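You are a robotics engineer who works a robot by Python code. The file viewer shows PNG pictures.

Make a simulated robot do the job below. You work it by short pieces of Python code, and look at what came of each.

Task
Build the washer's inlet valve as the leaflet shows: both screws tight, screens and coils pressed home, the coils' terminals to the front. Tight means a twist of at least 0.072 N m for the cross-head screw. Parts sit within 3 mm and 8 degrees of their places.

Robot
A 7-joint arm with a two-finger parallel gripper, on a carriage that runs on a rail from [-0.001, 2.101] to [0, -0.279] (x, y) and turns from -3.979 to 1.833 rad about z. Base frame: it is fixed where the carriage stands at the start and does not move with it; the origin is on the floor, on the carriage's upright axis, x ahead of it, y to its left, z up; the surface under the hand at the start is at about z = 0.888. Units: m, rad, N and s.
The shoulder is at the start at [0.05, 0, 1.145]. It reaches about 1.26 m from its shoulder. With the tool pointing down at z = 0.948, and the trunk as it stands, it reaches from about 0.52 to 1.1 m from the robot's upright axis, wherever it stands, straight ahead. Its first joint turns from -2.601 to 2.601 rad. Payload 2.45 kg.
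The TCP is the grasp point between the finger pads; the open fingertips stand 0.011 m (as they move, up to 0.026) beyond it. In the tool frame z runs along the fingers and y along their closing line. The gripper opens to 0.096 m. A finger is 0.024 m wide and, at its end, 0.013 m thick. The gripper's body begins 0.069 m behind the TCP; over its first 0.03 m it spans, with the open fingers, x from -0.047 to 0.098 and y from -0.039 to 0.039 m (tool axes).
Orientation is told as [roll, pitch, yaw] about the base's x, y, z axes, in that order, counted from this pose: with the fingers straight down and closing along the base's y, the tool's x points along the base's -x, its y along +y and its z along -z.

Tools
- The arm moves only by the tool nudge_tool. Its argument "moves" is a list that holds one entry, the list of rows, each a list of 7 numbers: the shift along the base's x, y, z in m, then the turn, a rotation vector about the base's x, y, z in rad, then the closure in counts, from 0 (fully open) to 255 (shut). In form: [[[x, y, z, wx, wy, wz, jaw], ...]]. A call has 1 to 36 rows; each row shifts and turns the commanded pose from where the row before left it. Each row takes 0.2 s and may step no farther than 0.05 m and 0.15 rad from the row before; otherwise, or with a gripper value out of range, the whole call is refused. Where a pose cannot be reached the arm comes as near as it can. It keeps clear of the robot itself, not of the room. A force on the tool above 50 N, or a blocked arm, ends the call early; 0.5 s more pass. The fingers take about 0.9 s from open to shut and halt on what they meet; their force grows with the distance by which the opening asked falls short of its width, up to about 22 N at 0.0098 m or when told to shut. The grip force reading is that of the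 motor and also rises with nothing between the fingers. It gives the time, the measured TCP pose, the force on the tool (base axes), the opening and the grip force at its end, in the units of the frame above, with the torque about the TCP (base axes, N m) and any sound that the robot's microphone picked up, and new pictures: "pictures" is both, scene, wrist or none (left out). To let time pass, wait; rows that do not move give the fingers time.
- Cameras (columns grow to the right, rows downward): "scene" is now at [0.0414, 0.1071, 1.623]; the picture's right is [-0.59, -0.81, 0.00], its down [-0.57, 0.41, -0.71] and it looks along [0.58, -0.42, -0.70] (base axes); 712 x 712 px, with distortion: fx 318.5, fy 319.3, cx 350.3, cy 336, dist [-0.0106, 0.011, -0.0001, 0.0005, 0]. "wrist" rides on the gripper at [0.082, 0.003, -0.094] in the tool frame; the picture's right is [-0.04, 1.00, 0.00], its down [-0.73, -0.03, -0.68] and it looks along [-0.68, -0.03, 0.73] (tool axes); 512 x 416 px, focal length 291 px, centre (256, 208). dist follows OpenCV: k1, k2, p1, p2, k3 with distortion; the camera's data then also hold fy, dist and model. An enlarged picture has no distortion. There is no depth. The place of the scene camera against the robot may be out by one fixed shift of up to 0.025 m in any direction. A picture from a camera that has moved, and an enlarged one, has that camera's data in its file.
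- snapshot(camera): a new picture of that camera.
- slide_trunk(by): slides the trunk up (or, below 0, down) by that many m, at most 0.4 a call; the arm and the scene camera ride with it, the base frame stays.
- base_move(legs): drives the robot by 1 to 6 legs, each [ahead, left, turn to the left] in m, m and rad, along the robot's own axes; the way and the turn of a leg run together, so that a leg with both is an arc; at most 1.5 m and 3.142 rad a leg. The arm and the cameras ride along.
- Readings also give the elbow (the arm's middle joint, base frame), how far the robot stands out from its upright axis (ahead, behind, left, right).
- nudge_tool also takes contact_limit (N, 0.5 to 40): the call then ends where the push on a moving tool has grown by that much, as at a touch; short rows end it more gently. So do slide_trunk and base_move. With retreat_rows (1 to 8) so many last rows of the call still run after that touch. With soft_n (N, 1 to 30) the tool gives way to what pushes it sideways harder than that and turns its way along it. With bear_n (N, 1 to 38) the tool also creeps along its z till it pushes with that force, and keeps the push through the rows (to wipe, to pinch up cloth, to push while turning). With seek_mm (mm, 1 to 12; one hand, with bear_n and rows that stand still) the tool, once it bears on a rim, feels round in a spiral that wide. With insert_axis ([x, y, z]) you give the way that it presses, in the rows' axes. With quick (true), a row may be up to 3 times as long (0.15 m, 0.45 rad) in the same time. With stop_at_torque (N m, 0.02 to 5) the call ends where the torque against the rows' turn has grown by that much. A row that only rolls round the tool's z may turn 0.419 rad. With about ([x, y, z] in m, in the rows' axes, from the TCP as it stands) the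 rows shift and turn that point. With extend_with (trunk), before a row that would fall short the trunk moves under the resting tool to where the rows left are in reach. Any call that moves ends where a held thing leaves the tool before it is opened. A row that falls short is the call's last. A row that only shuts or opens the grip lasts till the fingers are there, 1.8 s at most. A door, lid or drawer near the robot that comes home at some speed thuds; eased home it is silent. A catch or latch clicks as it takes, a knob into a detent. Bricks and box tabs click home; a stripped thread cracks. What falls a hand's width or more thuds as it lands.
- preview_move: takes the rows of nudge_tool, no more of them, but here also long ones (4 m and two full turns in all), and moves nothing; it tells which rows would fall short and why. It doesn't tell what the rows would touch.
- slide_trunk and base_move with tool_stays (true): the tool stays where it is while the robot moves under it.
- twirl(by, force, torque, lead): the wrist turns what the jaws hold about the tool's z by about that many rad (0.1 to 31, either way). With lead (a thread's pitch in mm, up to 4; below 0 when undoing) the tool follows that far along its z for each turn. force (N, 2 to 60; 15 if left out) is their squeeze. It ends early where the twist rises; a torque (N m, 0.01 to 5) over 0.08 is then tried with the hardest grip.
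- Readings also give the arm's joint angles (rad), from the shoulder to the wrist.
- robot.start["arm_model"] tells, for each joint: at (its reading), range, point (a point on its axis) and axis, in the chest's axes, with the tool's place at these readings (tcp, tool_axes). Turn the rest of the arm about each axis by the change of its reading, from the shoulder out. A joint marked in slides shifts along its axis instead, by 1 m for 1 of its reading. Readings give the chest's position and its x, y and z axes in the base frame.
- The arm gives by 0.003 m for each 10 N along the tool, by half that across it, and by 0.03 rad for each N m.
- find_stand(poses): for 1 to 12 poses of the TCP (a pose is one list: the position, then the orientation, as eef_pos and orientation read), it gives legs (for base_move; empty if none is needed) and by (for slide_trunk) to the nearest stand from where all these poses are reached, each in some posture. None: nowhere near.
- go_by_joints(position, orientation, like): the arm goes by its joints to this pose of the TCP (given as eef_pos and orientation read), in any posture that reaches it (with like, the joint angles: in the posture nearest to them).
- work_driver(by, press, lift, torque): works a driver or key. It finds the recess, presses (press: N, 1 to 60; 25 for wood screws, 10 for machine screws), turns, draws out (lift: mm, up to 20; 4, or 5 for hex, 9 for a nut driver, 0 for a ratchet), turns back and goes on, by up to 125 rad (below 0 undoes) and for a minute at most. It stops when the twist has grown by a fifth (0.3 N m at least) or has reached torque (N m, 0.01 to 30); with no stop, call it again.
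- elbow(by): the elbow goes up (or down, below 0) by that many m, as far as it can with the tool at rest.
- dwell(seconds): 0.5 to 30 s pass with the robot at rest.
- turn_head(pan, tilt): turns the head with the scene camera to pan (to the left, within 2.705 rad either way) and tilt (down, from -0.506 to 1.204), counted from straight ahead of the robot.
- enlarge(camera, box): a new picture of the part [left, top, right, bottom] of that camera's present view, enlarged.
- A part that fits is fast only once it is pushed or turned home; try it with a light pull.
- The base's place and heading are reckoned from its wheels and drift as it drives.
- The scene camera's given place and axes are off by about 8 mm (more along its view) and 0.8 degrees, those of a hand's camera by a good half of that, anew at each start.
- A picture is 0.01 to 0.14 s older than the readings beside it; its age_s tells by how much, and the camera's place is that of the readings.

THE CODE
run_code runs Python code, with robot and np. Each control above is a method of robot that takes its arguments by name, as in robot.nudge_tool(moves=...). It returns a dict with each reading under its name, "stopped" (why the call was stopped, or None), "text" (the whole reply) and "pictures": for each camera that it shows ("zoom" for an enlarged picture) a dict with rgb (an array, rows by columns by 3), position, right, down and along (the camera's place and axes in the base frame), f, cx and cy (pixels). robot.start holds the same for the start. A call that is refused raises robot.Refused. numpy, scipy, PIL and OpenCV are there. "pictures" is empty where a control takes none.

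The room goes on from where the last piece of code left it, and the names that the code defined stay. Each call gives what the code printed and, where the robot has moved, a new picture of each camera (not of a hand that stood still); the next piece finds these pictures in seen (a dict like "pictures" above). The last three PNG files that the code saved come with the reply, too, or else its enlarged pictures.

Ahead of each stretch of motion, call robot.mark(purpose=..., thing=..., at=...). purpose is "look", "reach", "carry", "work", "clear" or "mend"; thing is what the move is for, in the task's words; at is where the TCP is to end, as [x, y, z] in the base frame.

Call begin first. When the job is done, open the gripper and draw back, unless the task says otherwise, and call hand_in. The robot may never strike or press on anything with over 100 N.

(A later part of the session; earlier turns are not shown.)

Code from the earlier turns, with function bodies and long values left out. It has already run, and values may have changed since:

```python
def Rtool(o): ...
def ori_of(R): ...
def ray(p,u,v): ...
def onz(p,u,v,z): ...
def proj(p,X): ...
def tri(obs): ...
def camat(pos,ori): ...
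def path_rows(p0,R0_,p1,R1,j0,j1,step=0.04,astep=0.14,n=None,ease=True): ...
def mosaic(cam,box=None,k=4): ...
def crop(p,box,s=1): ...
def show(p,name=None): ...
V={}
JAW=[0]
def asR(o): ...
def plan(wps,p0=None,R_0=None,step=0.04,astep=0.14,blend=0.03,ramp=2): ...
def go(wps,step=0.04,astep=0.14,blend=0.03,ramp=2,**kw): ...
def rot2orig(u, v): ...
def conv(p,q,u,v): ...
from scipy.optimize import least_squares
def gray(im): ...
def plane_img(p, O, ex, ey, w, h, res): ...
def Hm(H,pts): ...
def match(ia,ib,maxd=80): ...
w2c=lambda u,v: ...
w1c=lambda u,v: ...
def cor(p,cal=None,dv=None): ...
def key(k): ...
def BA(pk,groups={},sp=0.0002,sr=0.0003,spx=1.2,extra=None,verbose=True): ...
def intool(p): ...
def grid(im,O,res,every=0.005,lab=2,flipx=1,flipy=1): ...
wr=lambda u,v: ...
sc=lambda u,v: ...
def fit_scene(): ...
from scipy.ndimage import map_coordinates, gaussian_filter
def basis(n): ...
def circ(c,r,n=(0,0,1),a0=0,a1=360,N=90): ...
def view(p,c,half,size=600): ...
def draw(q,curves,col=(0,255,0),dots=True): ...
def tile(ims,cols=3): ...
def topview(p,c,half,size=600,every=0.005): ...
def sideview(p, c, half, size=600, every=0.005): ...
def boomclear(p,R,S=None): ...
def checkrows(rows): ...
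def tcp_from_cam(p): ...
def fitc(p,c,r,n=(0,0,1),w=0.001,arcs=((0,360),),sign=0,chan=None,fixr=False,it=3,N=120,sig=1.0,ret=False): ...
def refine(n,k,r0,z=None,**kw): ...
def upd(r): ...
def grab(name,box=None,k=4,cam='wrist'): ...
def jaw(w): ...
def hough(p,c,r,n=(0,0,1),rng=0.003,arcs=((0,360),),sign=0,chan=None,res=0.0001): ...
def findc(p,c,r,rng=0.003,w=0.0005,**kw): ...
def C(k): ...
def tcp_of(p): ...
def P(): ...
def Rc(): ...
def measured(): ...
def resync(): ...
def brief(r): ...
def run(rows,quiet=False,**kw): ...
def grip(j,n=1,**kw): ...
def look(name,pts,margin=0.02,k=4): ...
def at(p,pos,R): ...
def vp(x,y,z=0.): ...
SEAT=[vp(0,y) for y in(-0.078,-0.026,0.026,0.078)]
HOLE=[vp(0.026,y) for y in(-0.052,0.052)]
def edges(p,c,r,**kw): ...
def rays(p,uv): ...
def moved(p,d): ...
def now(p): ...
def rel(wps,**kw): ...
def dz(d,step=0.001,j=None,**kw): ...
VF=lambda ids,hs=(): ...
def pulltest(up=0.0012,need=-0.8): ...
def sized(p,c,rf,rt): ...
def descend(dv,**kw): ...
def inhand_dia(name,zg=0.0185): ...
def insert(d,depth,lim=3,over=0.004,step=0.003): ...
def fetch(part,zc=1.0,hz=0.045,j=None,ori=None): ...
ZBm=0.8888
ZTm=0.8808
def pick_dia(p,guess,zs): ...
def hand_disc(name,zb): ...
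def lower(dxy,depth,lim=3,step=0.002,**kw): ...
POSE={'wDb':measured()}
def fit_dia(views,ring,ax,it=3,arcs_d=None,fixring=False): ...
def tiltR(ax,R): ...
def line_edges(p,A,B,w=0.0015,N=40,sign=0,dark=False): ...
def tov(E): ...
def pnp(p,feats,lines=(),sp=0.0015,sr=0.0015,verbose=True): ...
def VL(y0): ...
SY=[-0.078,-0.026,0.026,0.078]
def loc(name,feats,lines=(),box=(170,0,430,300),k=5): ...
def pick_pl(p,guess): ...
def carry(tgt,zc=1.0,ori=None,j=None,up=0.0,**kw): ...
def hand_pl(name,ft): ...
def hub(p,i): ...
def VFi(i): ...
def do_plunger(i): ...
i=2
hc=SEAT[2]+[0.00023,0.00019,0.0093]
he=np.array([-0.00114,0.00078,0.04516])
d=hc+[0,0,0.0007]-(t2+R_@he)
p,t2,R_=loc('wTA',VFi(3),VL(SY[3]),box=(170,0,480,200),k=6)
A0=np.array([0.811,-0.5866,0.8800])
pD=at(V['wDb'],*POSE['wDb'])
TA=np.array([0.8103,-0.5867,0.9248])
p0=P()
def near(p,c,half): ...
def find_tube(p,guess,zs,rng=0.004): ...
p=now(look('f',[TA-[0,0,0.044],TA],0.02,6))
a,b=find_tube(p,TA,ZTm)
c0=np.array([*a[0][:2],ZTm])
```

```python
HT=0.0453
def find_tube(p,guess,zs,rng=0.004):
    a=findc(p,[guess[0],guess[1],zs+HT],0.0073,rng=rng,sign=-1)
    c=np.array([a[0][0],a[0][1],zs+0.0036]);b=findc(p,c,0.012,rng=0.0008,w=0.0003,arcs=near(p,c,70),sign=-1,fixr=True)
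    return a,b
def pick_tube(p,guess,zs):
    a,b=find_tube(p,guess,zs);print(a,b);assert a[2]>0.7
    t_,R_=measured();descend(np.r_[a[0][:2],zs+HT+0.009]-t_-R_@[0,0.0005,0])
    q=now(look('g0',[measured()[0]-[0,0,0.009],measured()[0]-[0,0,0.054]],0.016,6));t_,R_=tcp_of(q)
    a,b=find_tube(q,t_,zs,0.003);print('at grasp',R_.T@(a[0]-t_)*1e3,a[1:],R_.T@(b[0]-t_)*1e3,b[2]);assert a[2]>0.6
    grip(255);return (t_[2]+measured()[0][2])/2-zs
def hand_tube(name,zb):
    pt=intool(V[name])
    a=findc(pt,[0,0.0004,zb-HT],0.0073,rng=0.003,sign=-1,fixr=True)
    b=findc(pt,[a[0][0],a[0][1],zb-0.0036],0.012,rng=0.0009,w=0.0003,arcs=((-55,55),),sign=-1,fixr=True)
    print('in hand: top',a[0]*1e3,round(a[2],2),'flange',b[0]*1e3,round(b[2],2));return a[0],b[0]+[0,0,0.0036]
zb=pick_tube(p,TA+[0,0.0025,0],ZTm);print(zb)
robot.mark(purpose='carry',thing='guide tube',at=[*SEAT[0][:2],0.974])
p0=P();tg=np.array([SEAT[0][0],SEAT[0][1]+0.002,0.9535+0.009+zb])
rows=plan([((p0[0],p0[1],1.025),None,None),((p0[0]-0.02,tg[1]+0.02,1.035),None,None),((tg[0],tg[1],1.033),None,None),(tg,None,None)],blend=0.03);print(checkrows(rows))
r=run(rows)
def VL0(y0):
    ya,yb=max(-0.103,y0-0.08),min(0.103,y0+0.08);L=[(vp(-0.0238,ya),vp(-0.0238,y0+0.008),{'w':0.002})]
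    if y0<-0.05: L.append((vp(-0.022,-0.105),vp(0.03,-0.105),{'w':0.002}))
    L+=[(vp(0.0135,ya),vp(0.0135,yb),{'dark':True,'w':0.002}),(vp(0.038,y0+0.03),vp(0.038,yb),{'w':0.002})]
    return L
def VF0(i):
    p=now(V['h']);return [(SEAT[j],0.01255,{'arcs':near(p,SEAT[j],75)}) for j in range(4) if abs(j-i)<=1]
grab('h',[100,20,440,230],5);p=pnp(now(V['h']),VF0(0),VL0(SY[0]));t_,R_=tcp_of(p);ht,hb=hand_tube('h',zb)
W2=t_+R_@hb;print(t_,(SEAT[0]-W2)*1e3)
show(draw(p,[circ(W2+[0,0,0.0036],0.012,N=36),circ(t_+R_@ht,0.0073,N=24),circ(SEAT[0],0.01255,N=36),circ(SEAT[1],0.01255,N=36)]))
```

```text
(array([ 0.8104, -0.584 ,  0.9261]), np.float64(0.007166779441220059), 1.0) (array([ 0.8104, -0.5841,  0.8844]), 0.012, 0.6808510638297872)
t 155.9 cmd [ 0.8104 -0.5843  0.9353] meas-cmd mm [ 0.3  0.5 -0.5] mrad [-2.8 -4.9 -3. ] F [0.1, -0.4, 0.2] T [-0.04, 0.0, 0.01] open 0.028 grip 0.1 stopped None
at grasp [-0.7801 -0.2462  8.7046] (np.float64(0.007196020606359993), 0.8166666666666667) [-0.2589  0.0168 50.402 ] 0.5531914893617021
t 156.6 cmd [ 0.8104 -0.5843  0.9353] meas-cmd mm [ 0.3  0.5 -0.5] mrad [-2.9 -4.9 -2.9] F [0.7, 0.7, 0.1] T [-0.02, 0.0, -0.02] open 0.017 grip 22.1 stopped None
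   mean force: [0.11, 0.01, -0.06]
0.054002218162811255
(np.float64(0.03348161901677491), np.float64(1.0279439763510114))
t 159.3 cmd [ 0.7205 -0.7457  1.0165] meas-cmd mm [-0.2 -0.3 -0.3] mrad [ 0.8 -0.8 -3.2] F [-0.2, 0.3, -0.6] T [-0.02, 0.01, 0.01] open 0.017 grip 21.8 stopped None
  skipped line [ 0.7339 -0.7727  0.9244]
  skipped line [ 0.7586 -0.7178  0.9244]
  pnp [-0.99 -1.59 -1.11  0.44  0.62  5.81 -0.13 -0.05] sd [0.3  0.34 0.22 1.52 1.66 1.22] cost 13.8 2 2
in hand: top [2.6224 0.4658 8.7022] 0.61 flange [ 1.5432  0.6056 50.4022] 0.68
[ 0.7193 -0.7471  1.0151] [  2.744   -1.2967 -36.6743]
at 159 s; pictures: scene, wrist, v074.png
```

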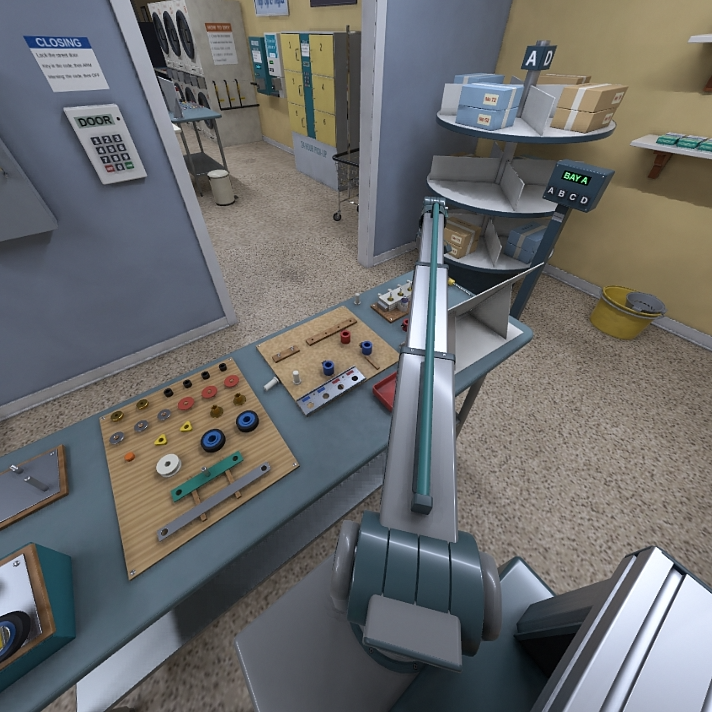

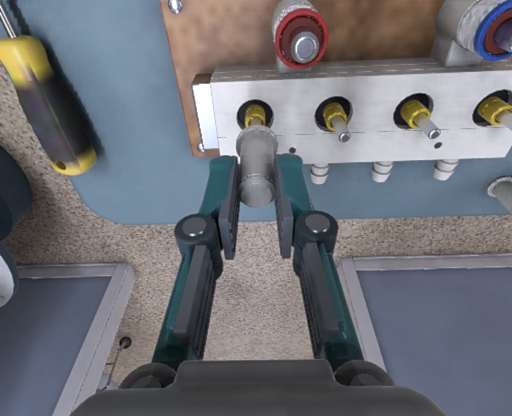

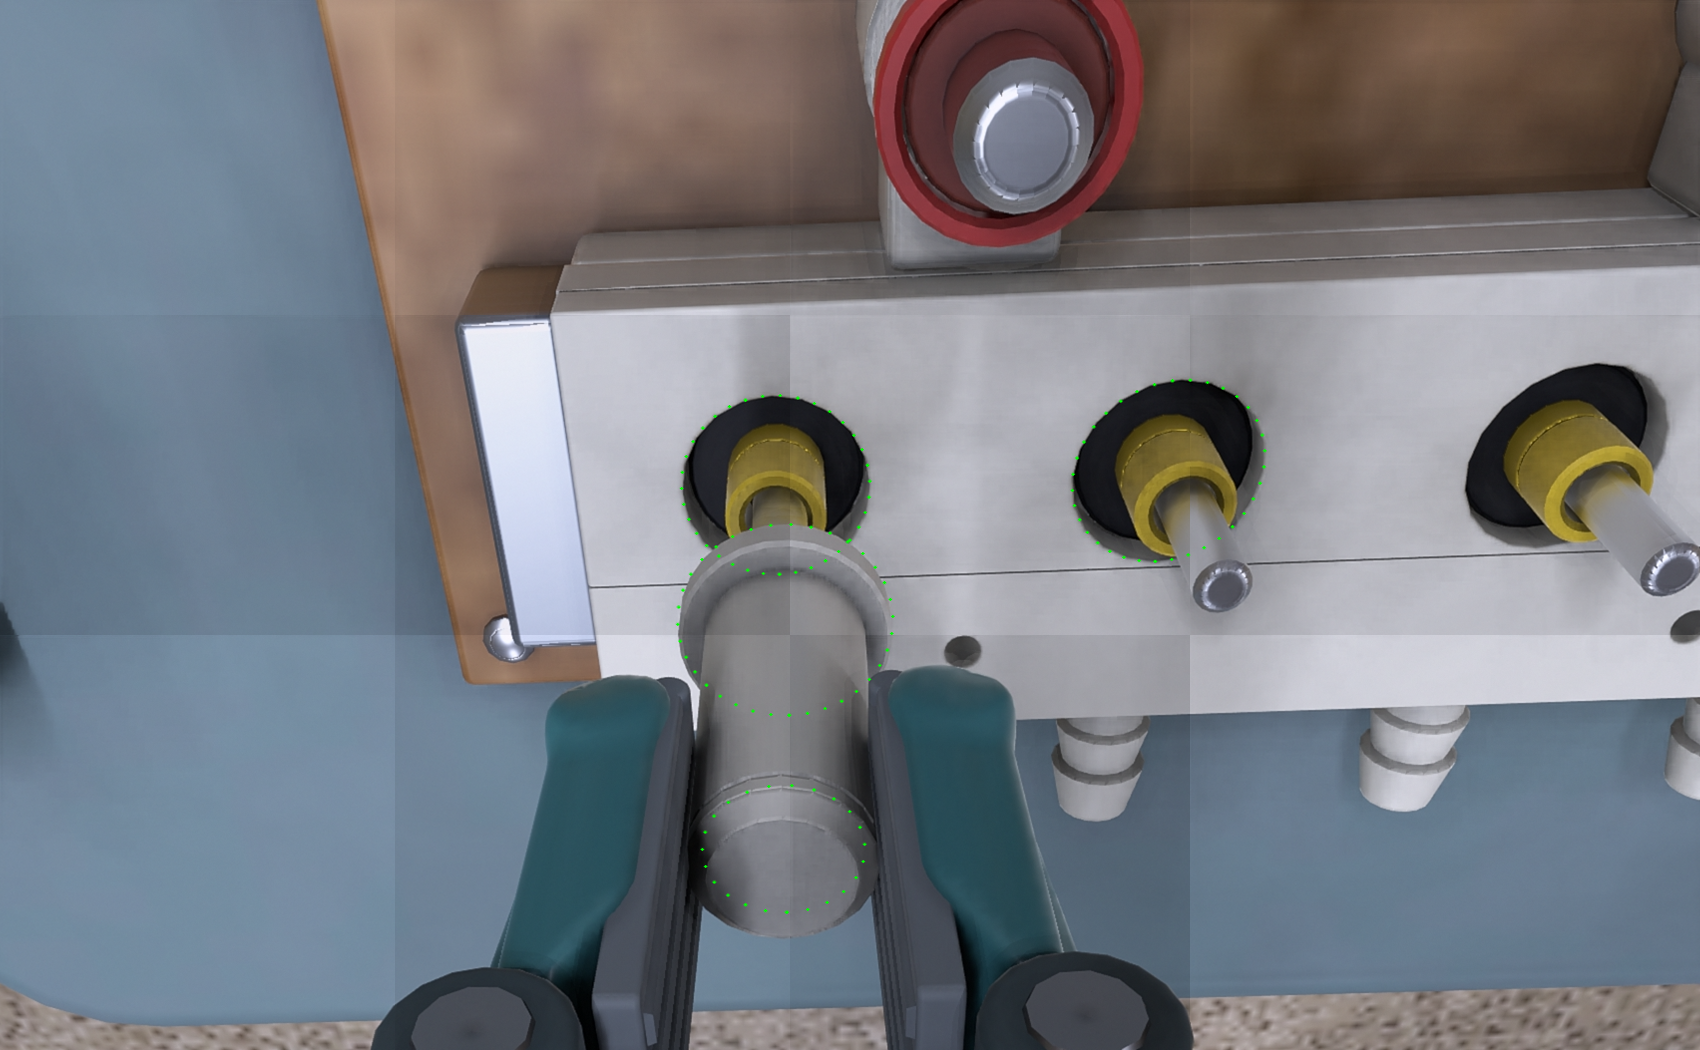

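```python
def hand_tube(name,zb,x0):
    pt=intool(V[name])
    b=findc(pt,[x0,0.0005,zb-0.0004],0.012,rng=0.0008,w=0.0003,arcs=((-55,55),),fixr=True)
    print('in hand: flange foot',b[0]*1e3,round(b[2],2));return b[0]+[0,0,0.0004]
def vis(p,c,m=25):
    u,v=proj(p,c);return m<u<p['rgb'].shape[1]-m and m<v<p['rgb'].shape[0]-m
def loc0(name,i,seats=(0,1,2,3),own=True,box=(100,20,440,230),k=5,regrab=True):
    if regrab: grab(name,list(box),k)
    p=now(V[name]);y0=SY[i]
    F=[(SEAT[j],0.01255,{'arcs':near(p,SEAT[j],70 if j==i else 85)}) for j in seats if vis(p,SEAT[j],100) and (own or j!=i)]
    F+=[(HOLE[j],0.00264,{}) for j in(0,1) if vis(p,HOLE[j])]
    ya,yb=max(-0.103,y0-0.09),min(0.103,y0+0.09)
    L=[(vp(-0.0238,ya),vp(-0.0238,yb),{'w':0.001}),(vp(0.0135,y0+0.025),vp(0.0135,yb),{'dark':True,'w':0.001}),(vp(0.038,y0+0.035),vp(0.038,yb),{'w':0.001})]
    if y0<-0.05: L.append((vp(-0.022,-0.105),vp(0.02,-0.105),{'w':0.0008}))
    p=pnp(p,F,verbose=False);p=pnp(p,F,L);t_,R_=tcp_of(p);return p,t_,R_
p,t_,R_=loc0('h',0,regrab=False);hb=hand_tube('h',zb,-0.00026)
HUBOFF=[np.array([-0.0004,-0.0004,0]),np.array([0.0003,0.0003,0]),np.array([0.0003,0.0003,0]),np.array([0.0004,-0.0003,0])]
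d=SEAT[0]+HUBOFF[0]*0.5-(t_+R_@hb);print(t_,d*1e3)
r=rel([([d[0],d[1],-0.007],),([d[0],d[1],d[2]+0.0125],)],step=0.006,blend=0.002,ramp=0)
p,t2,R_=loc0('h2',0);d=SEAT[0]+HUBOFF[0]*0.5-(t2+R_@hb);print('left',d*1e3)
show(draw(view(p,SEAT[0]+[0,0,0.015],0.03,900),[circ(t2+R_@hb,0.012,N=36),circ(SEAT[0],0.01255,N=36)]))
```

```text
pnp [ 0.28 -0.31 -0.28  1.41  0.48  1.15 -0.11 -0.1  -0.03  0.02] sd [0.22 0.33 0.18 1.47 1.19 0.76] cost 25.6 4 4
in hand: flange foot [-0.0247  0.5316 53.6022] 1.0
[ 0.7191 -0.7469  1.0154] [  1.1226  -1.5074 -36.9629]
t 160.7 cmd [ 0.7216 -0.7472  0.992 ] meas-cmd mm [-0.1  0.8 -0.4] mrad [ 0.7 -1.1 -3.2] F [-0.4, -0.3, 0.2] T [0.0, 0.01, 0.01] open 0.017 grip 21.6 stopped None
  pnp [ 0.28 -0.13 -0.2  -0.12  0.48  2.12 -0.21 -0.1   1.57] sd [0.2  0.28 0.18 1.34 1.31 1.13] cost 734.1 3 4
left [ -0.116   -0.4353 -12.3324]
at 161 s; pictures: scene, wrist, v075.png
```

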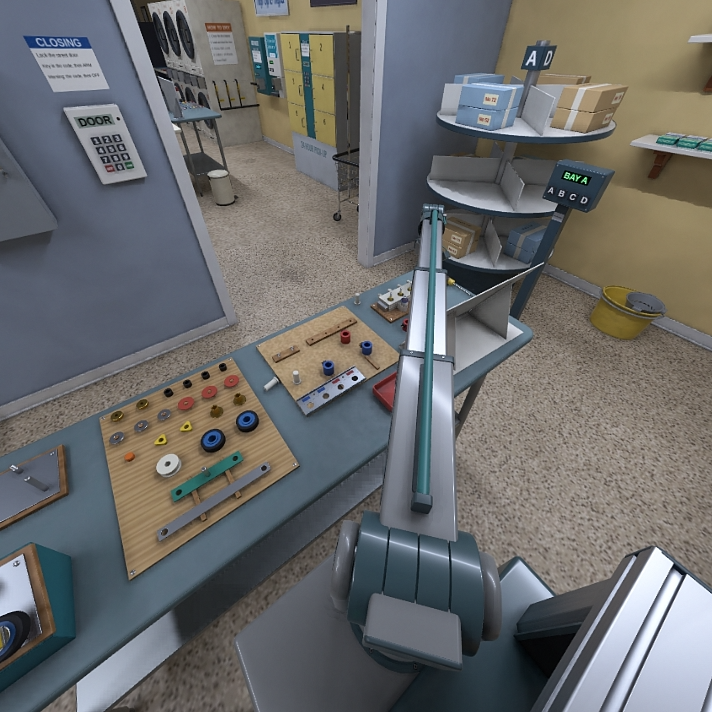

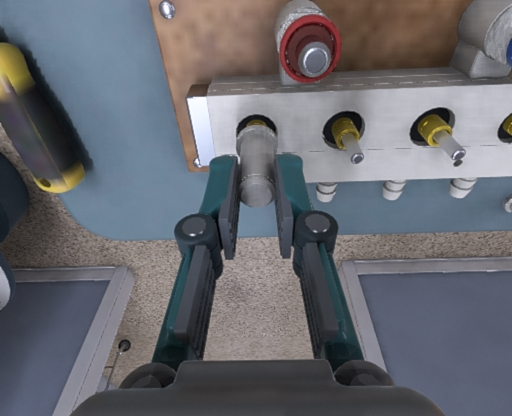

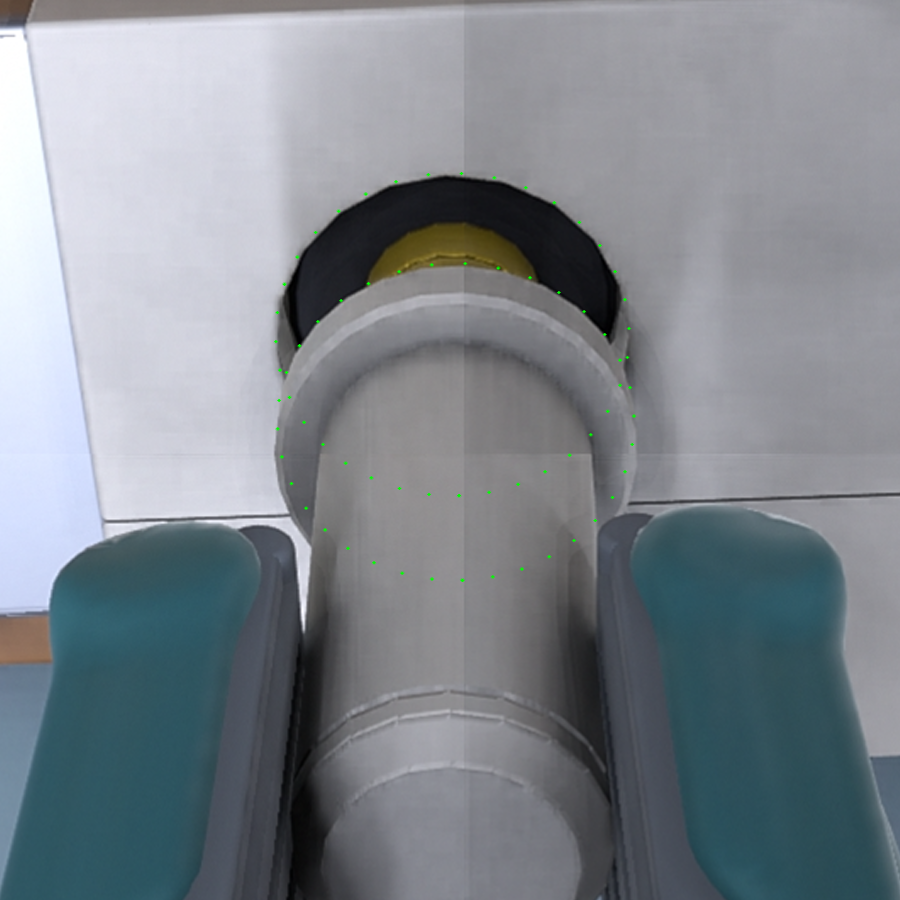

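```python
_edges=edges
def edges(p,c,r,**kw):
    c_,r_,q_,uv=_edges(p,c,r,**kw)
    if abs(r_-r)>(0.00013 if r<0.004 else 0.00035) or len(uv)<8: q_=0
    return c_,r_,q_,uv
p,t2,R_=loc0('h2',0,regrab=False);d=SEAT[0]+HUBOFF[0]*0.5-(t2+R_@hb);print('left',d*1e3)
lower(d[:2]*0.7,0.023,step=0.003,lim=4)
p,t2,R_=loc0('h2',0,own=False);d=SEAT[0]-(t2+R_@hb);print('left',d*1e3)
show(view(p,SEAT[0]+[0,0,0.01],0.03,700))
```

```text
pnp [ 0.25 -0.27 -0.01 -0.12 -0.13  3.7  -0.24 -0.11  1.57] sd [0.19 0.29 0.17 1.35 1.26 1.16] cost 736.7 3 4
left [ -0.1338  -0.4387 -12.3789]
t 162.6 cmd [ 0.7211 -0.7474  0.9796] meas-cmd mm [0. 0. 0.] mrad [0. 0. 0.] F [-0.3, 0.3, 0.3] T [0.0, 0.02, 0.0] open 0.017 grip 22.0 stopped stopped in row 7: the force on the tool changed by as much as was asked; the commanded pose now lies on the row's line, as far along as the tool got
   stopped in row 7: the force on the tool changed by as much as was asked; the commanded pose now lies on the row's line, as far along as the tool got
  pnp [ 1.19 -0.98  1.59 -0.4   7.79  9.03 -0.1   1.66] sd [0.33 0.33 0.28 1.5  2.42 1.75] cost 758.8 2 4
left [ 0.7371  0.4959 -0.0223]
at 163 s; pictures: scene, wrist, v076.png
```

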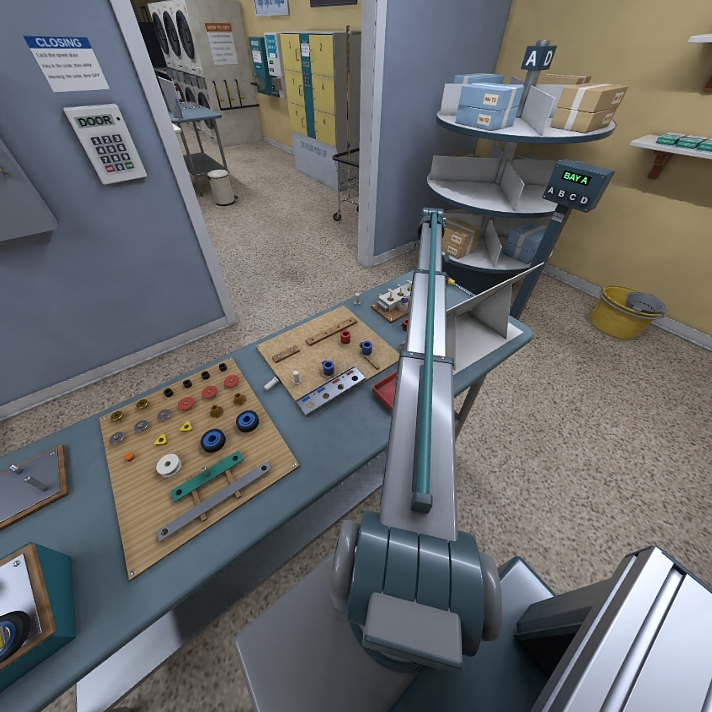

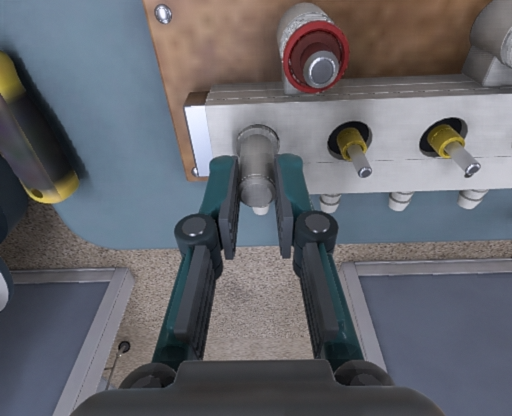

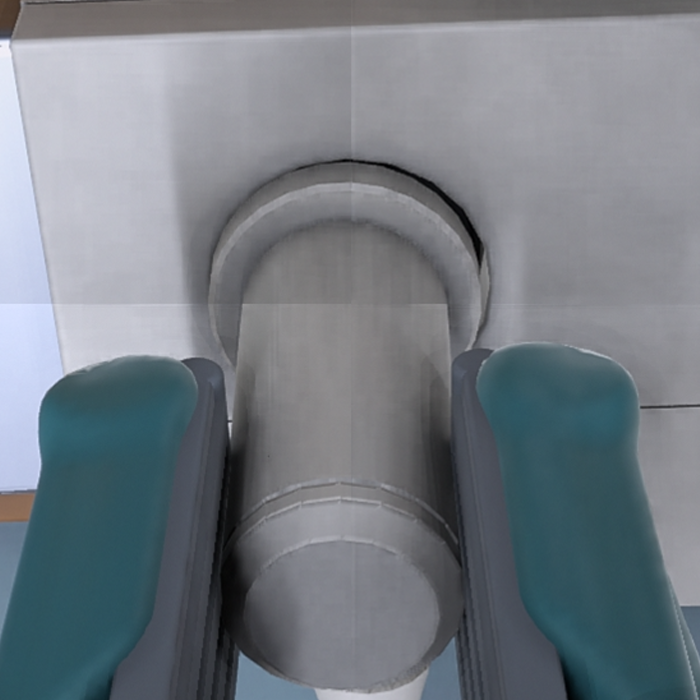

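```python
def pnp(p,feats,lines=(),sp=0.0015,sr=0.0015,verbose=True):
    obs=[];lo=[]
    for c,r,kw in feats:
        c_,r_,q_,uv=edges(p,c,r,**kw)
        if q_>0.7: obs.append((c,r,uv))
    for A,B,kw in lines:
        o=line_edges(p,A,B,**kw)
        if o is not None: lo.append((np.array(A),np.cross([0,0,1],(B-A)/np.linalg.norm(B-A)),o[1]))
    def errs(q):
        e=[]
        for c,r,uv in obs:
            d=rays(q,uv);E=q['position']+d*((c[2]-q['position'][2])/d[:,2])[:,None];e.append(np.linalg.norm(E-c,axis=1)-r)
        for A,n,uv in lo:
            d=rays(q,uv);E=q['position']+d*((A[2]-q['position'][2])/d[:,2])[:,None];e.append((E-A)@n)
        return e
    while True:
        def res(x):
            e=errs(moved(p,x[:6]*1e-3));out=[x[:3]*1e-3/sp,x[3:6]*1e-3/(sr*np.array([1,1,2]))]
            for i,v in enumerate(e):
                if i<len(obs): out+=[(v-x[6+i]*1e-3)/0.00004/np.sqrt(len(v)/4),[x[6+i]/0.04]]
                else: out.append(v/0.00007/np.sqrt(len(v)/2))
            return np.concatenate(out)
        s=least_squares(res,np.zeros(6+len(obs)),loss='soft_l1',f_scale=0.5);q=moved(p,s.x[:6]*1e-3)
        rm=[np.sqrt(np.mean(v**2)) for v in errs(q)]
        if len(rm)>1 and max(rm)>0.00025:
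            k=int(np.argmax(rm));(obs.pop(k) if k<len(obs) else lo.pop(k-len(obs)))
        else: break
    if verbose: print('  pnp',s.x[:6].round(2),'sd',np.sqrt(np.diag(np.linalg.inv(s.jac.T@s.jac))[:6]).round(2),'rms',(np.array(rm)*1e3).round(2),len(obs),len(lo))
    return q
p,t2,R_=loc0('h2',0,own=False,regrab=False);d=SEAT[0]-(t2+R_@hb);print('left',d*1e3)
def slide_in(dxy,push=2.0,n=3,still=7):
    return run([[dxy[0]/n,dxy[1]/n,0,0,0,0,JAW[0]]]*n+[[0,0,0,0,0,0,JAW[0]]]*still,bear_n=push)
slide_in(d[:2]*1.2,2.5)
p,t2,R_=loc0('h2',0,own=False);d=SEAT[0]-(t2+R_@hb);print('left',d*1e3)
show(view(p,SEAT[0]+[0,0,0.01],0.03,700))
```

```text
pnp [ 0.58 -1.43  1.22 -1.4   1.88 15.76] sd [0.37 0.79 0.29 3.77 2.55 2.74] rms [0.14 0.13 0.09 0.03 0.04] 1 4
left [ 0.4163  0.4644 -0.0522]
t 164.8 cmd [ 0.7219 -0.7465  0.975 ] meas-cmd mm [0. 0. 0.] mrad [0. 0. 0.] F [-0.1, 0.7, 0.3] T [-0.01, 0.0, -0.02] open 0.017 grip 21.4 stopped None
   mean force: [-0.04, -0.26, 0.73]
  pnp [ 0.33  0.1  -0.56  0.04  0.11  0.01] sd [1.16 0.44 1.52 1.49 1.51 2.93] rms [0.11] 1 0
left [-1.9686 -0.0617  4.4942]
at 165 s; pictures: scene, wrist, v077.png
```

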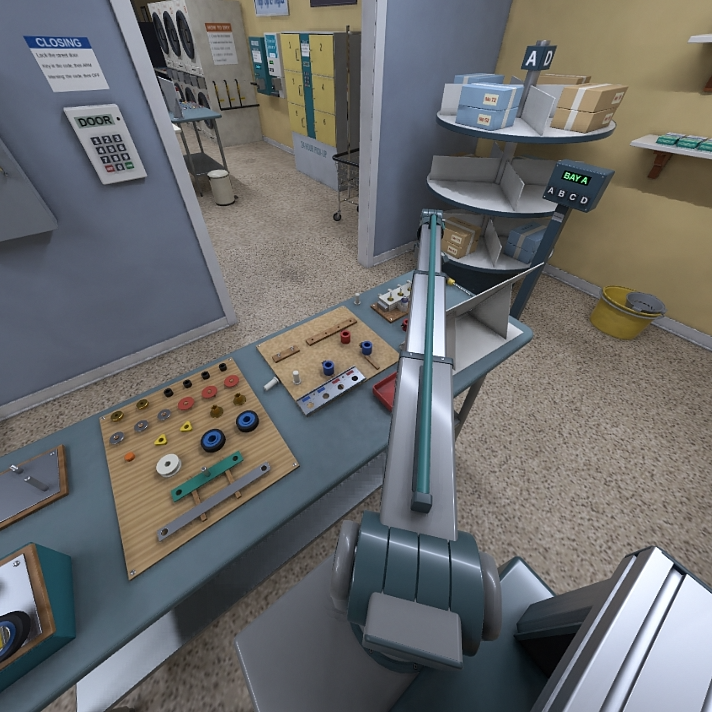

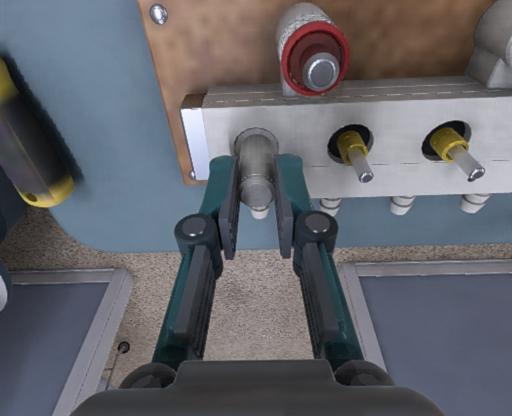

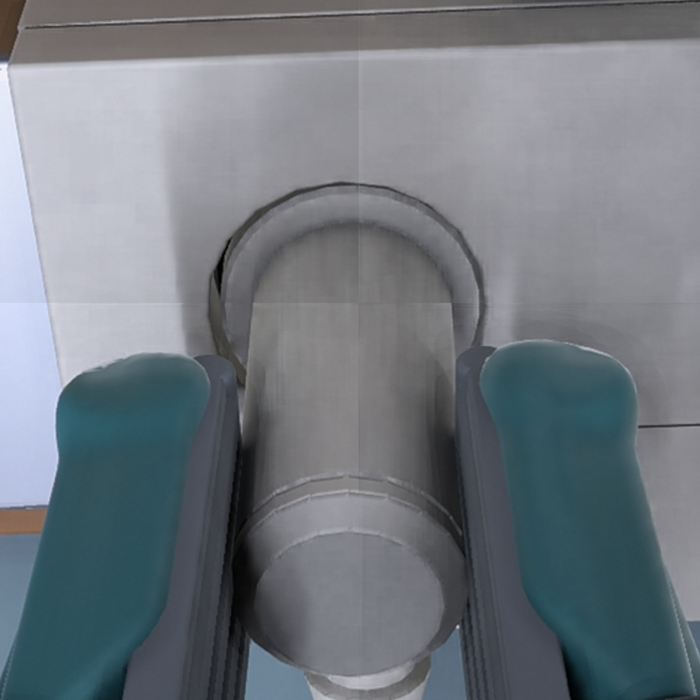

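```python
def loc0(name,i,seats=(0,1,2,3),own=True,box=(20,20,500,230),k=5,regrab=True):
    if regrab: grab(name,list(box),k)
    p=now(V[name]);p=moved(p,np.array([-0.0004,-0.0003,-0.001,0,0,0.003]));y0=SY[i]
    F=[(SEAT[j],0.01255,{'arcs':near(p,SEAT[j],60 if j==i else 80),'sign':1,'rng':0.003}) for j in seats if vis(p,SEAT[j],80) and (own or j!=i)]
    ya,yb=max(-0.103,y0-0.09),min(0.103,y0+0.09)
    L=[(vp(-0.0238,ya),vp(-0.0238,yb),{'w':0.002,'sign':-1}),(vp(0.0135,y0+0.025),vp(0.0135,yb),{'dark':True,'w':0.002}),(vp(0.038,y0+0.035),vp(0.038,yb),{'w':0.002})]
    if y0>-0.05: L+=[(vp(0.0135,ya),vp(0.0135,y0-0.025),{'dark':True,'w':0.002}),(vp(0.038,ya),vp(0.038,y0-0.035),{'w':0.002})]
    if y0<0: L.append((vp(-0.022,-0.105),vp(0.02,-0.105),{'w':0.0012}))
    p=pnp(p,F,L,verbose=False)
    F=[(c,r,dict(kw,rng=0.0008)) for c,r,kw in F]+[(HOLE[j],0.00264,{'rng':0.0005}) for j in(0,1) if vis(p,HOLE[j])]
    p=pnp(p,F,L);t_,R_=tcp_of(p);return p,t_,R_
p,t2,R_=loc0('h2',0,own=False);d=SEAT[0]-(t2+R_@hb);print('left',d*1e3)
robot.mark(purpose='clear',thing='guide tube',at=[*SEAT[0][:2],1.01])
grip(jaw(0.028),quiet=True)
p,t2,R_=loc0('h2',0,own=False);print(findc(p,SEAT[0]+[0,0,0.0405],0.0072,rng=0.003,sign=-1))
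show(view(p,SEAT[0]+[0,0,0.015],0.03,700))
TB=np.array([0.8205,-0.5095,0.926])
robot.mark(purpose='reach',thing='guide tube',at=[*TB[:2],0.935])
p0=P();r=go([((p0[0],p0[1],1.012),None,None),((TB[0],TB[1]-0.02,1.005),0.0,None),((TB[0],TB[1],0.966),0.0,None)],blend=0.025)
p=now(look('f',[TB-[0,0,0.044],TB],0.02,6));a,b=find_tube(p,TB,ZTm);print(a,b,measured()[0])
```

```text
pnp [ 0.05  0.02  0.05 -0.13  0.36 -0.02] sd [0.18 0.23 0.16 1.21 1.22 0.85] rms [0.13 0.05 0.13 0.09 0.05 0.02] 2 4
left [-0.3196 -0.5007  4.938 ]
  pnp [  0.05   1.96   2.52 -14.1    6.85  -5.23] sd [0.27 0.42 0.33 2.25 2.02 1.23] rms [0.12 0.05 0.13 0.18 0.2  0.11] 3 3
(array([ 0.722 , -0.7471,  0.9649]), np.float64(0.007178329642984404), 0.8666666666666667)
t 168.1 cmd [ 0.8205 -0.5095  0.966 ] meas-cmd mm [-0.1  1.2 -1.3] mrad [-1.3 -1.  -2.4] F [-0.5, -0.6, -0.4] T [0.0, 0.02, -0.01] open 0.0276 grip 0.1 stopped None
(array([ 0.8213, -0.5071,  0.9261]), np.float64(0.007426601031512035), 0.625) (array([ 0.8224, -0.5086,  0.8844]), 0.012, 1.0) [ 0.8204 -0.5083  0.9647]
at 168 s; pictures: scene, wrist, v078.png
```

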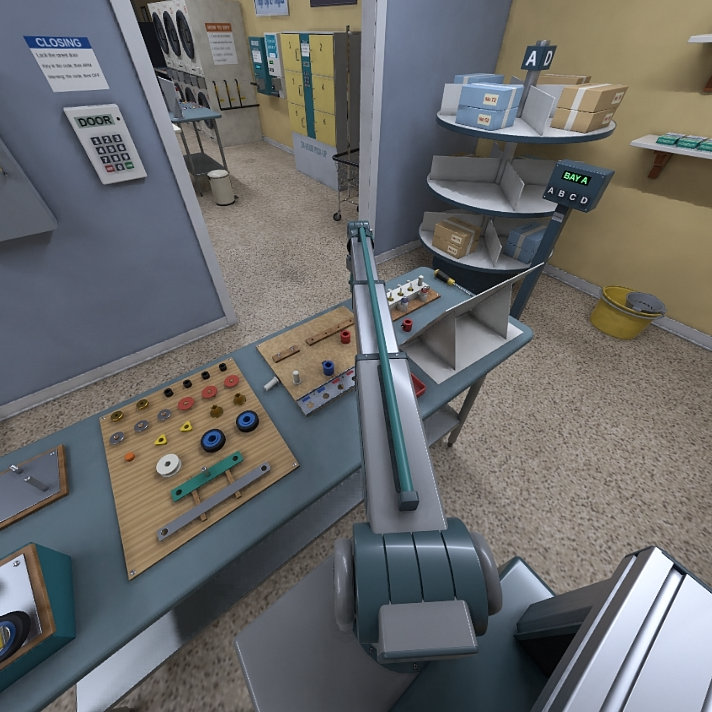

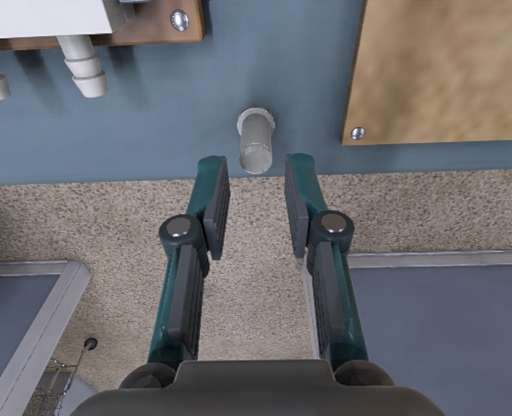

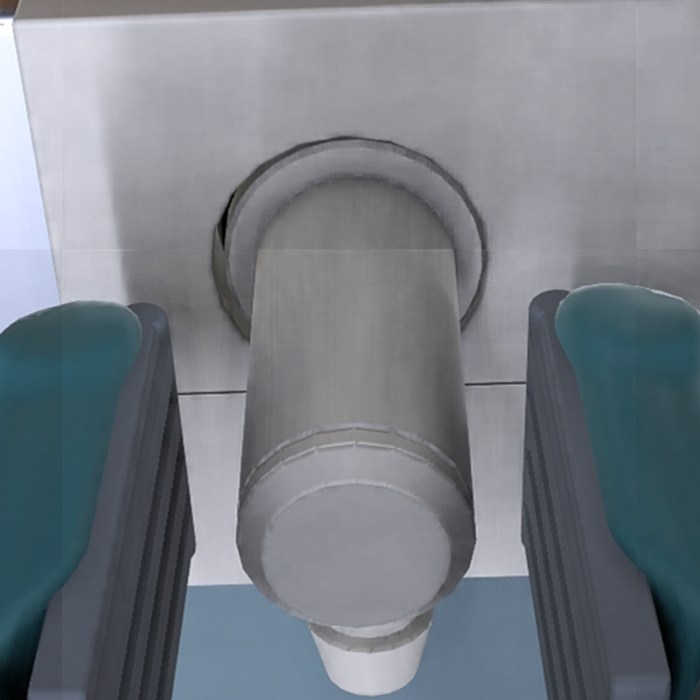

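```python
def multi(p,c,circles,rng=0.003,res=0.0001,n=(0,0,1),ret=False):
    """common shift of several coaxial circles (offset along n, radius, arcs, sign)"""
    a,b,nn=basis(n);m=int(rng/res);acc=np.zeros((2*m+1,2*m+1))
    for z,r,arcs,sign in circles:
        half=r+rng+0.001;N=int(2*half/res)+2;O=np.array(c)+nn*z-a*half-b*half
        im,_=plane_img(p,O,a,b,N,N,res);im=im.astype(np.float32);im=np.log(im+10)
        if sign: im=im.mean(2,keepdims=True)
        gx=gaussian_filter(im,(1.3,1.3,0),order=(0,1,0));gy=gaussian_filter(im,(1.3,1.3,0),order=(1,0,0));c0=half/res
        for t in np.radians(np.concatenate([np.arange(a0,a1,3) for a0,a1 in arcs])):
            i=int(round(c0+r*np.sin(t)/res));j=int(round(c0+r*np.cos(t)/res));sl=(slice(i-m,i+m+1),slice(j-m,j+m+1))
            g=gx[sl]*np.cos(t)+gy[sl]*np.sin(t);g=np.sqrt((g**2).mean(2)) if not sign else np.maximum(sign*g[...,0],0)
            acc+=np.sqrt(g)
    acc=gaussian_filter(acc,0.8);i,j=np.unravel_index(acc.argmax(),acc.shape)
    return np.array(c)+a*(j-m)*res+b*(i-m)*res,float(acc.max()/np.median(acc))
def tube_circles(az,sg=1,top=True):
    cs=[(sg*0.0004,0.012,((az-60,az+60),),0),(sg*0.0036,0.012,((az-70,az+70),),-1)]
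    if top: cs+=[(sg*HT,0.0072,((0,360),),0),(sg*(HT-0.002),0.009,((az-60,az+60),),0)]
    return cs
def azim(p,c): return np.degrees(np.arctan2(*(p['position']-c)[[1,0]]))
def find_tube(p,guess,zs,rng=0.004):
    c=np.array([guess[0],guess[1],zs]);return multi(p,c,tube_circles(azim(p,c)),rng)
def tube_draw(c,n=(0,0,1)):
    n=np.array(n,float);return [circ(c+n*z,r,n,N=30) for z,r in((0.0004,0.012),(0.0036,0.012),(HT,0.0072),(HT-0.002,0.009))]
c0,sc_=find_tube(p,TB,ZTm);print(c0,sc_)
show(draw(view(p,c0+[0,0,0.024],0.03,900),tube_draw(c0)))
```

```text
[ 0.8224 -0.5086  0.8808] 2.791840483449546
at 168 s; pictures: v079.png
```

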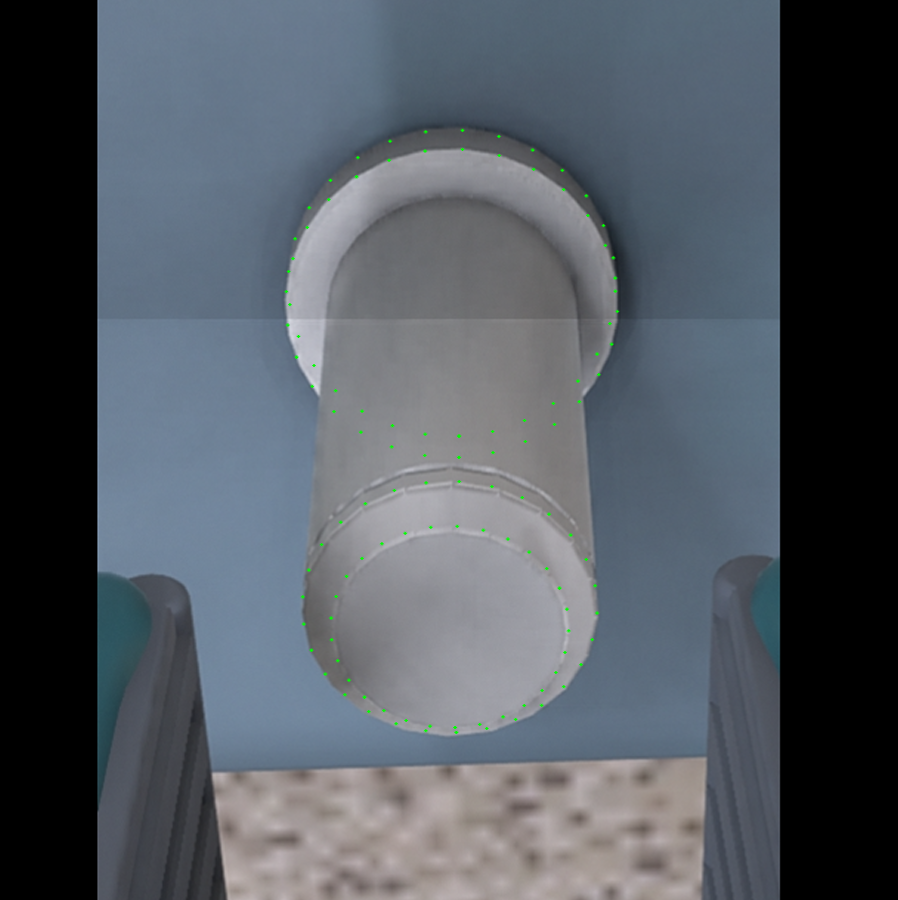

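```python
def pick_tube(p,guess,zs):
    c0,sc_=find_tube(p,guess,zs);print(c0,sc_);assert sc_>1.8
    t_,R_=measured();descend(c0+[0,0,HT+0.009]-t_-R_@[0,0.0005,0])
    q=now(look('g0',[measured()[0]-[0,0,0.009],measured()[0]-[0,0,0.054]],0.018,6));t_,R_=tcp_of(q)
    c0,sc_=find_tube(q,t_,zs,0.003);h=R_.T@(c0-t_);print('at grasp',h*1e3,sc_);assert sc_>1.8
    grip(255);return (t_[2]+measured()[0][2])/2-zs,h[0]
def hand_tube(name,zb,x0):
    pt=intool(V[name]);c,sc_=multi(pt,[x0,0.0005,zb],tube_circles(0,-1),0.001);print('in hand',c*1e3,sc_);return c
def loc0(name,i,seats=(0,1,2,3),own=True,box=(20,20,500,230),k=5,regrab=True):
    if regrab: grab(name,list(box),k)
    p=now(V[name]);p=moved(p,np.array([-0.0004,-0.0003,-0.001,0,0,0.003]));y0=SY[i]
    F=[(SEAT[j],0.01255,{'arcs':near(p,SEAT[j],60 if j==i else 80),'sign':1,'rng':0.003}) for j in seats if vis(p,SEAT[j],80) and (own or j!=i)]
    ya,yb=max(-0.103,y0-0.09),min(0.103,y0+0.09)
    L=[(vp(-0.0238,ya),vp(-0.0238,yb),{'w':0.002,'sign':-1}),(vp(0.0135,y0+0.025),vp(0.0135,yb),{'dark':True,'w':0.002}),(vp(0.038,y0+0.035),vp(0.038,yb),{'w':0.002})]
    if y0>-0.05: L+=[(vp(0.0135,ya),vp(0.0135,y0-0.025),{'dark':True,'w':0.002}),(vp(0.038,ya),vp(0.038,y0-0.035),{'w':0.002})]
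    if y0<0: L.append((vp(-0.022,-0.105),vp(0.02,-0.105),{'w':0.0012}))
    p=pnp(p,F,L,verbose=False)
    F=[(c,r,dict(kw,rng=0.0008)) for c,r,kw in F]
    p=pnp(p,F,L);t_,R_=tcp_of(p);return p,t_,R_
zb,x0=pick_tube(p,TB,ZTm);print(zb)
robot.mark(purpose='carry',thing='guide tube',at=[*SEAT[1][:2],0.974])
p0=P();tg=np.array([SEAT[1][0],SEAT[1][1]+0.002,0.9535+0.009+zb])
rows=plan([((p0[0],p0[1],1.025),None,None),((tg[0],tg[1],1.033),None,None),(tg,None,None)],blend=0.03);print(checkrows(rows))
r=run(rows)
p,t_,R_=loc0('h',1,seats=(1,2,3));hb=hand_tube('h',zb,x0)
d=SEAT[1]-(t_+R_@hb);print(t_,d*1e3);assert np.linalg.norm(d[:2])<0.005
r=rel([([d[0],d[1],-0.007],),([d[0],d[1],d[2]+0.002],)],step=0.005,blend=0.002,ramp=0,contact_limit=4)
p,t2,R_=loc0('h2',1,seats=(2,3));d=SEAT[1]-(t2+R_@hb);print('left',d*1e3)
show(draw(view(p,SEAT[1]+[0,0,0.015],0.03,900),[circ(t2+R_@hb,0.012,N=36),circ(SEAT[1],0.01255,N=36)]))
```

```text
[ 0.8224 -0.5086  0.8808] 2.791840483449546
t 169.3 cmd [ 0.8225 -0.5103  0.9364] meas-cmd mm [ 0.1  0.3 -1.3] mrad [-0.6 -1.4 -2.9] F [-0.7, 1.3, 0.2] T [0.0, 0.03, 0.02] open 0.0276 grip 0.0 stopped None
at grasp [ 0.3825  1.6338 54.3346] 2.6418824087888013
t 170.1 cmd [ 0.8225 -0.5103  0.9364] meas-cmd mm [-0.5  0.2 -1.4] mrad [-1.8 -0.5  6. ] F [-0.1, 0.1, -0.2] T [0.01, 0.0, -0.03] open 0.0172 grip 21.8 stopped None
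   mean force: [0.0, 0.09, 0.39]
0.05428816279436943
(np.float64(0.04745404751919364), np.float64(0.9657287059403931))
t 172.6 cmd [ 0.7206 -0.6937  1.0168] meas-cmd mm [ 0.4 -0.9 -1.5] mrad [-2.8  0.3  7.9] F [-1.3, 0.9, 0.1] T [0.0, 0.02, -0.03] open 0.0172 grip 22.3 stopped None
  pnp [ 0.09  0.14  0.26 -0.75  0.97 -0.47] sd [0.3  0.24 0.17 0.98 1.55 0.6 ] rms [0.1  0.11 0.09 0.15 0.04 0.04 0.05 0.02 0.03] 3 6
in hand [ 0.4825  0.3    54.2882] 1.5933424019402336
[ 0.7198 -0.6958  1.015 ] [  1.4065  -0.1877 -36.2967]
t 174.5 cmd [ 0.722  -0.6939  0.9825] meas-cmd mm [ 0.5 -0.3 -0.7] mrad [-2.3 -0.3  6.6] F [0.3, 1.1, 0.1] T [-0.03, -0.02, -0.03] open 0.0172 grip 21.8 stopped None
  pnp [ 0.14  0.63  1.36 -4.63  4.88 -3.04] sd [0.25 0.26 0.18 1.1  1.59 0.77] rms [0.09 0.06 0.19 0.05 0.03 0.07 0.01 0.07] 2 6
left [ 0.1275 -0.1791 -2.1123]
at 175 s; pictures: scene, wrist, v080.png
```

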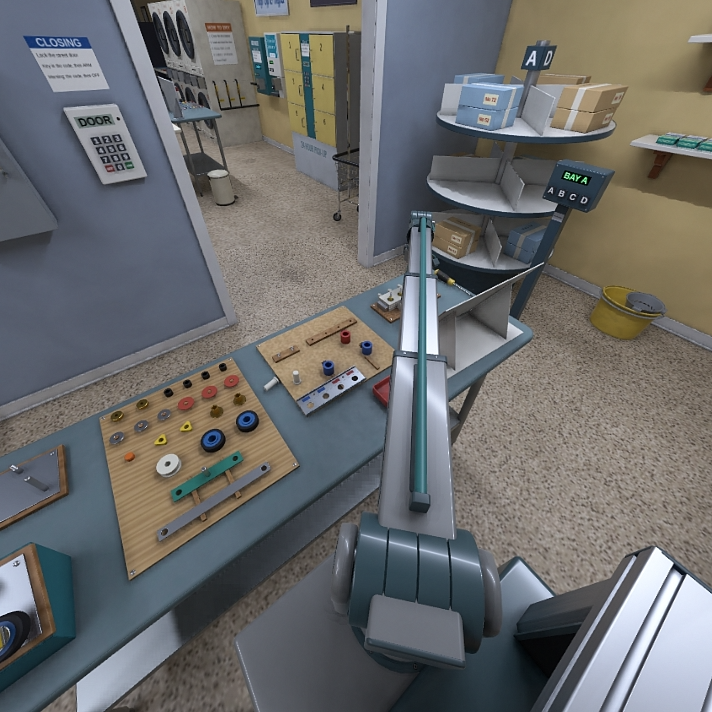

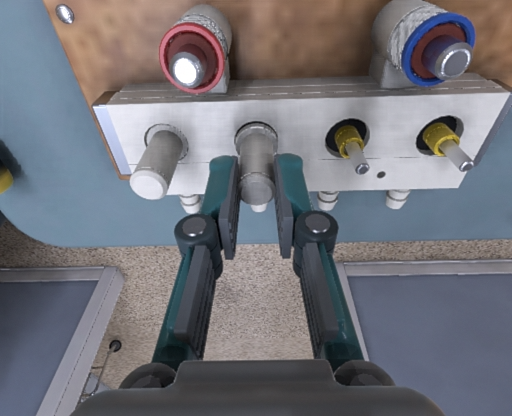

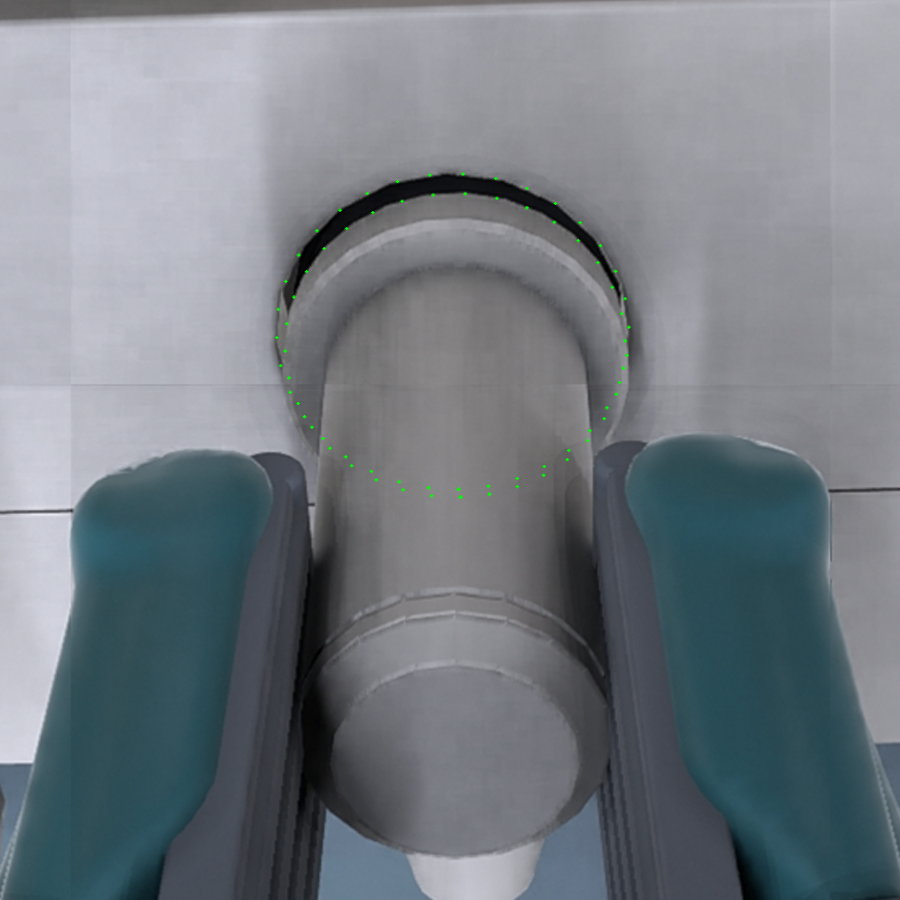

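```python
lower([0,-0.0001],0.011,step=0.0022,lim=4)
p,t2,R_=loc0('h2',1,seats=(2,3));d=SEAT[1]-(t2+R_@hb);print('left',d*1e3)
show(view(p,SEAT[1]+[0,0,0.015],0.03,600))
if d[2]>0.0035:
    robot.mark(purpose='clear',thing='guide tube',at=[*SEAT[1][:2],1.01])
    grip(jaw(0.028),quiet=True)
    Tb=np.array([0.6154,-0.1226,0.934])
    robot.mark(purpose='reach',thing='guide tube',at=[*Tb[:2],0.943])
    fetch(Tb,1.02,0.04,ori=0.0)
    grab('wTb',[20,0,512,240],5);POSE['wTb']=measured();p=now(V['wTb'])
    c0,sc_=find_tube(p,Tb,ZBm);print(c0,sc_)
    show(crop(draw(p,tube_draw(c0)),[500,0,2460,1200],0.8))
```

```text
t 176.2 cmd [ 0.7221 -0.6931  0.9746] meas-cmd mm [0. 0. 0.] mrad [0. 0. 0.] F [0.2, -0.6, 0.3] T [-0.01, -0.03, 0.01] open 0.0172 grip 22.3 stopped stopped in row 5: the force on the tool changed by as much as was asked; the commanded pose now lies on the row's line, as far along as the tool got
   stopped in row 5: the force on the tool changed by as much as was asked; the commanded pose now lies on the row's line, as far along as the tool got
  pnp [-0.02 -0.07 -0.03  0.29 -0.23  0.26] sd [0.17 0.22 0.13 0.98 1.15 0.75] rms [0.22 0.08 0.19 0.06 0.06 0.05 0.22 0.13] 2 6
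left [-1.289  -1.0588  6.9721]
t 181.3 cmd [ 0.6154 -0.1226  0.974 ] meas-cmd mm [-1.9  0.5 -0.3] mrad [-1.9 -0.4 -2.8] F [0.6, -0.2, -0.5] T [0.02, 0.01, 0.0] open 0.0277 grip 0.1 stopped None
[ 0.6163 -0.1218  0.8888] 2.518453647122754
at 181 s; pictures: scene, wrist, v081.png, v082.png
```

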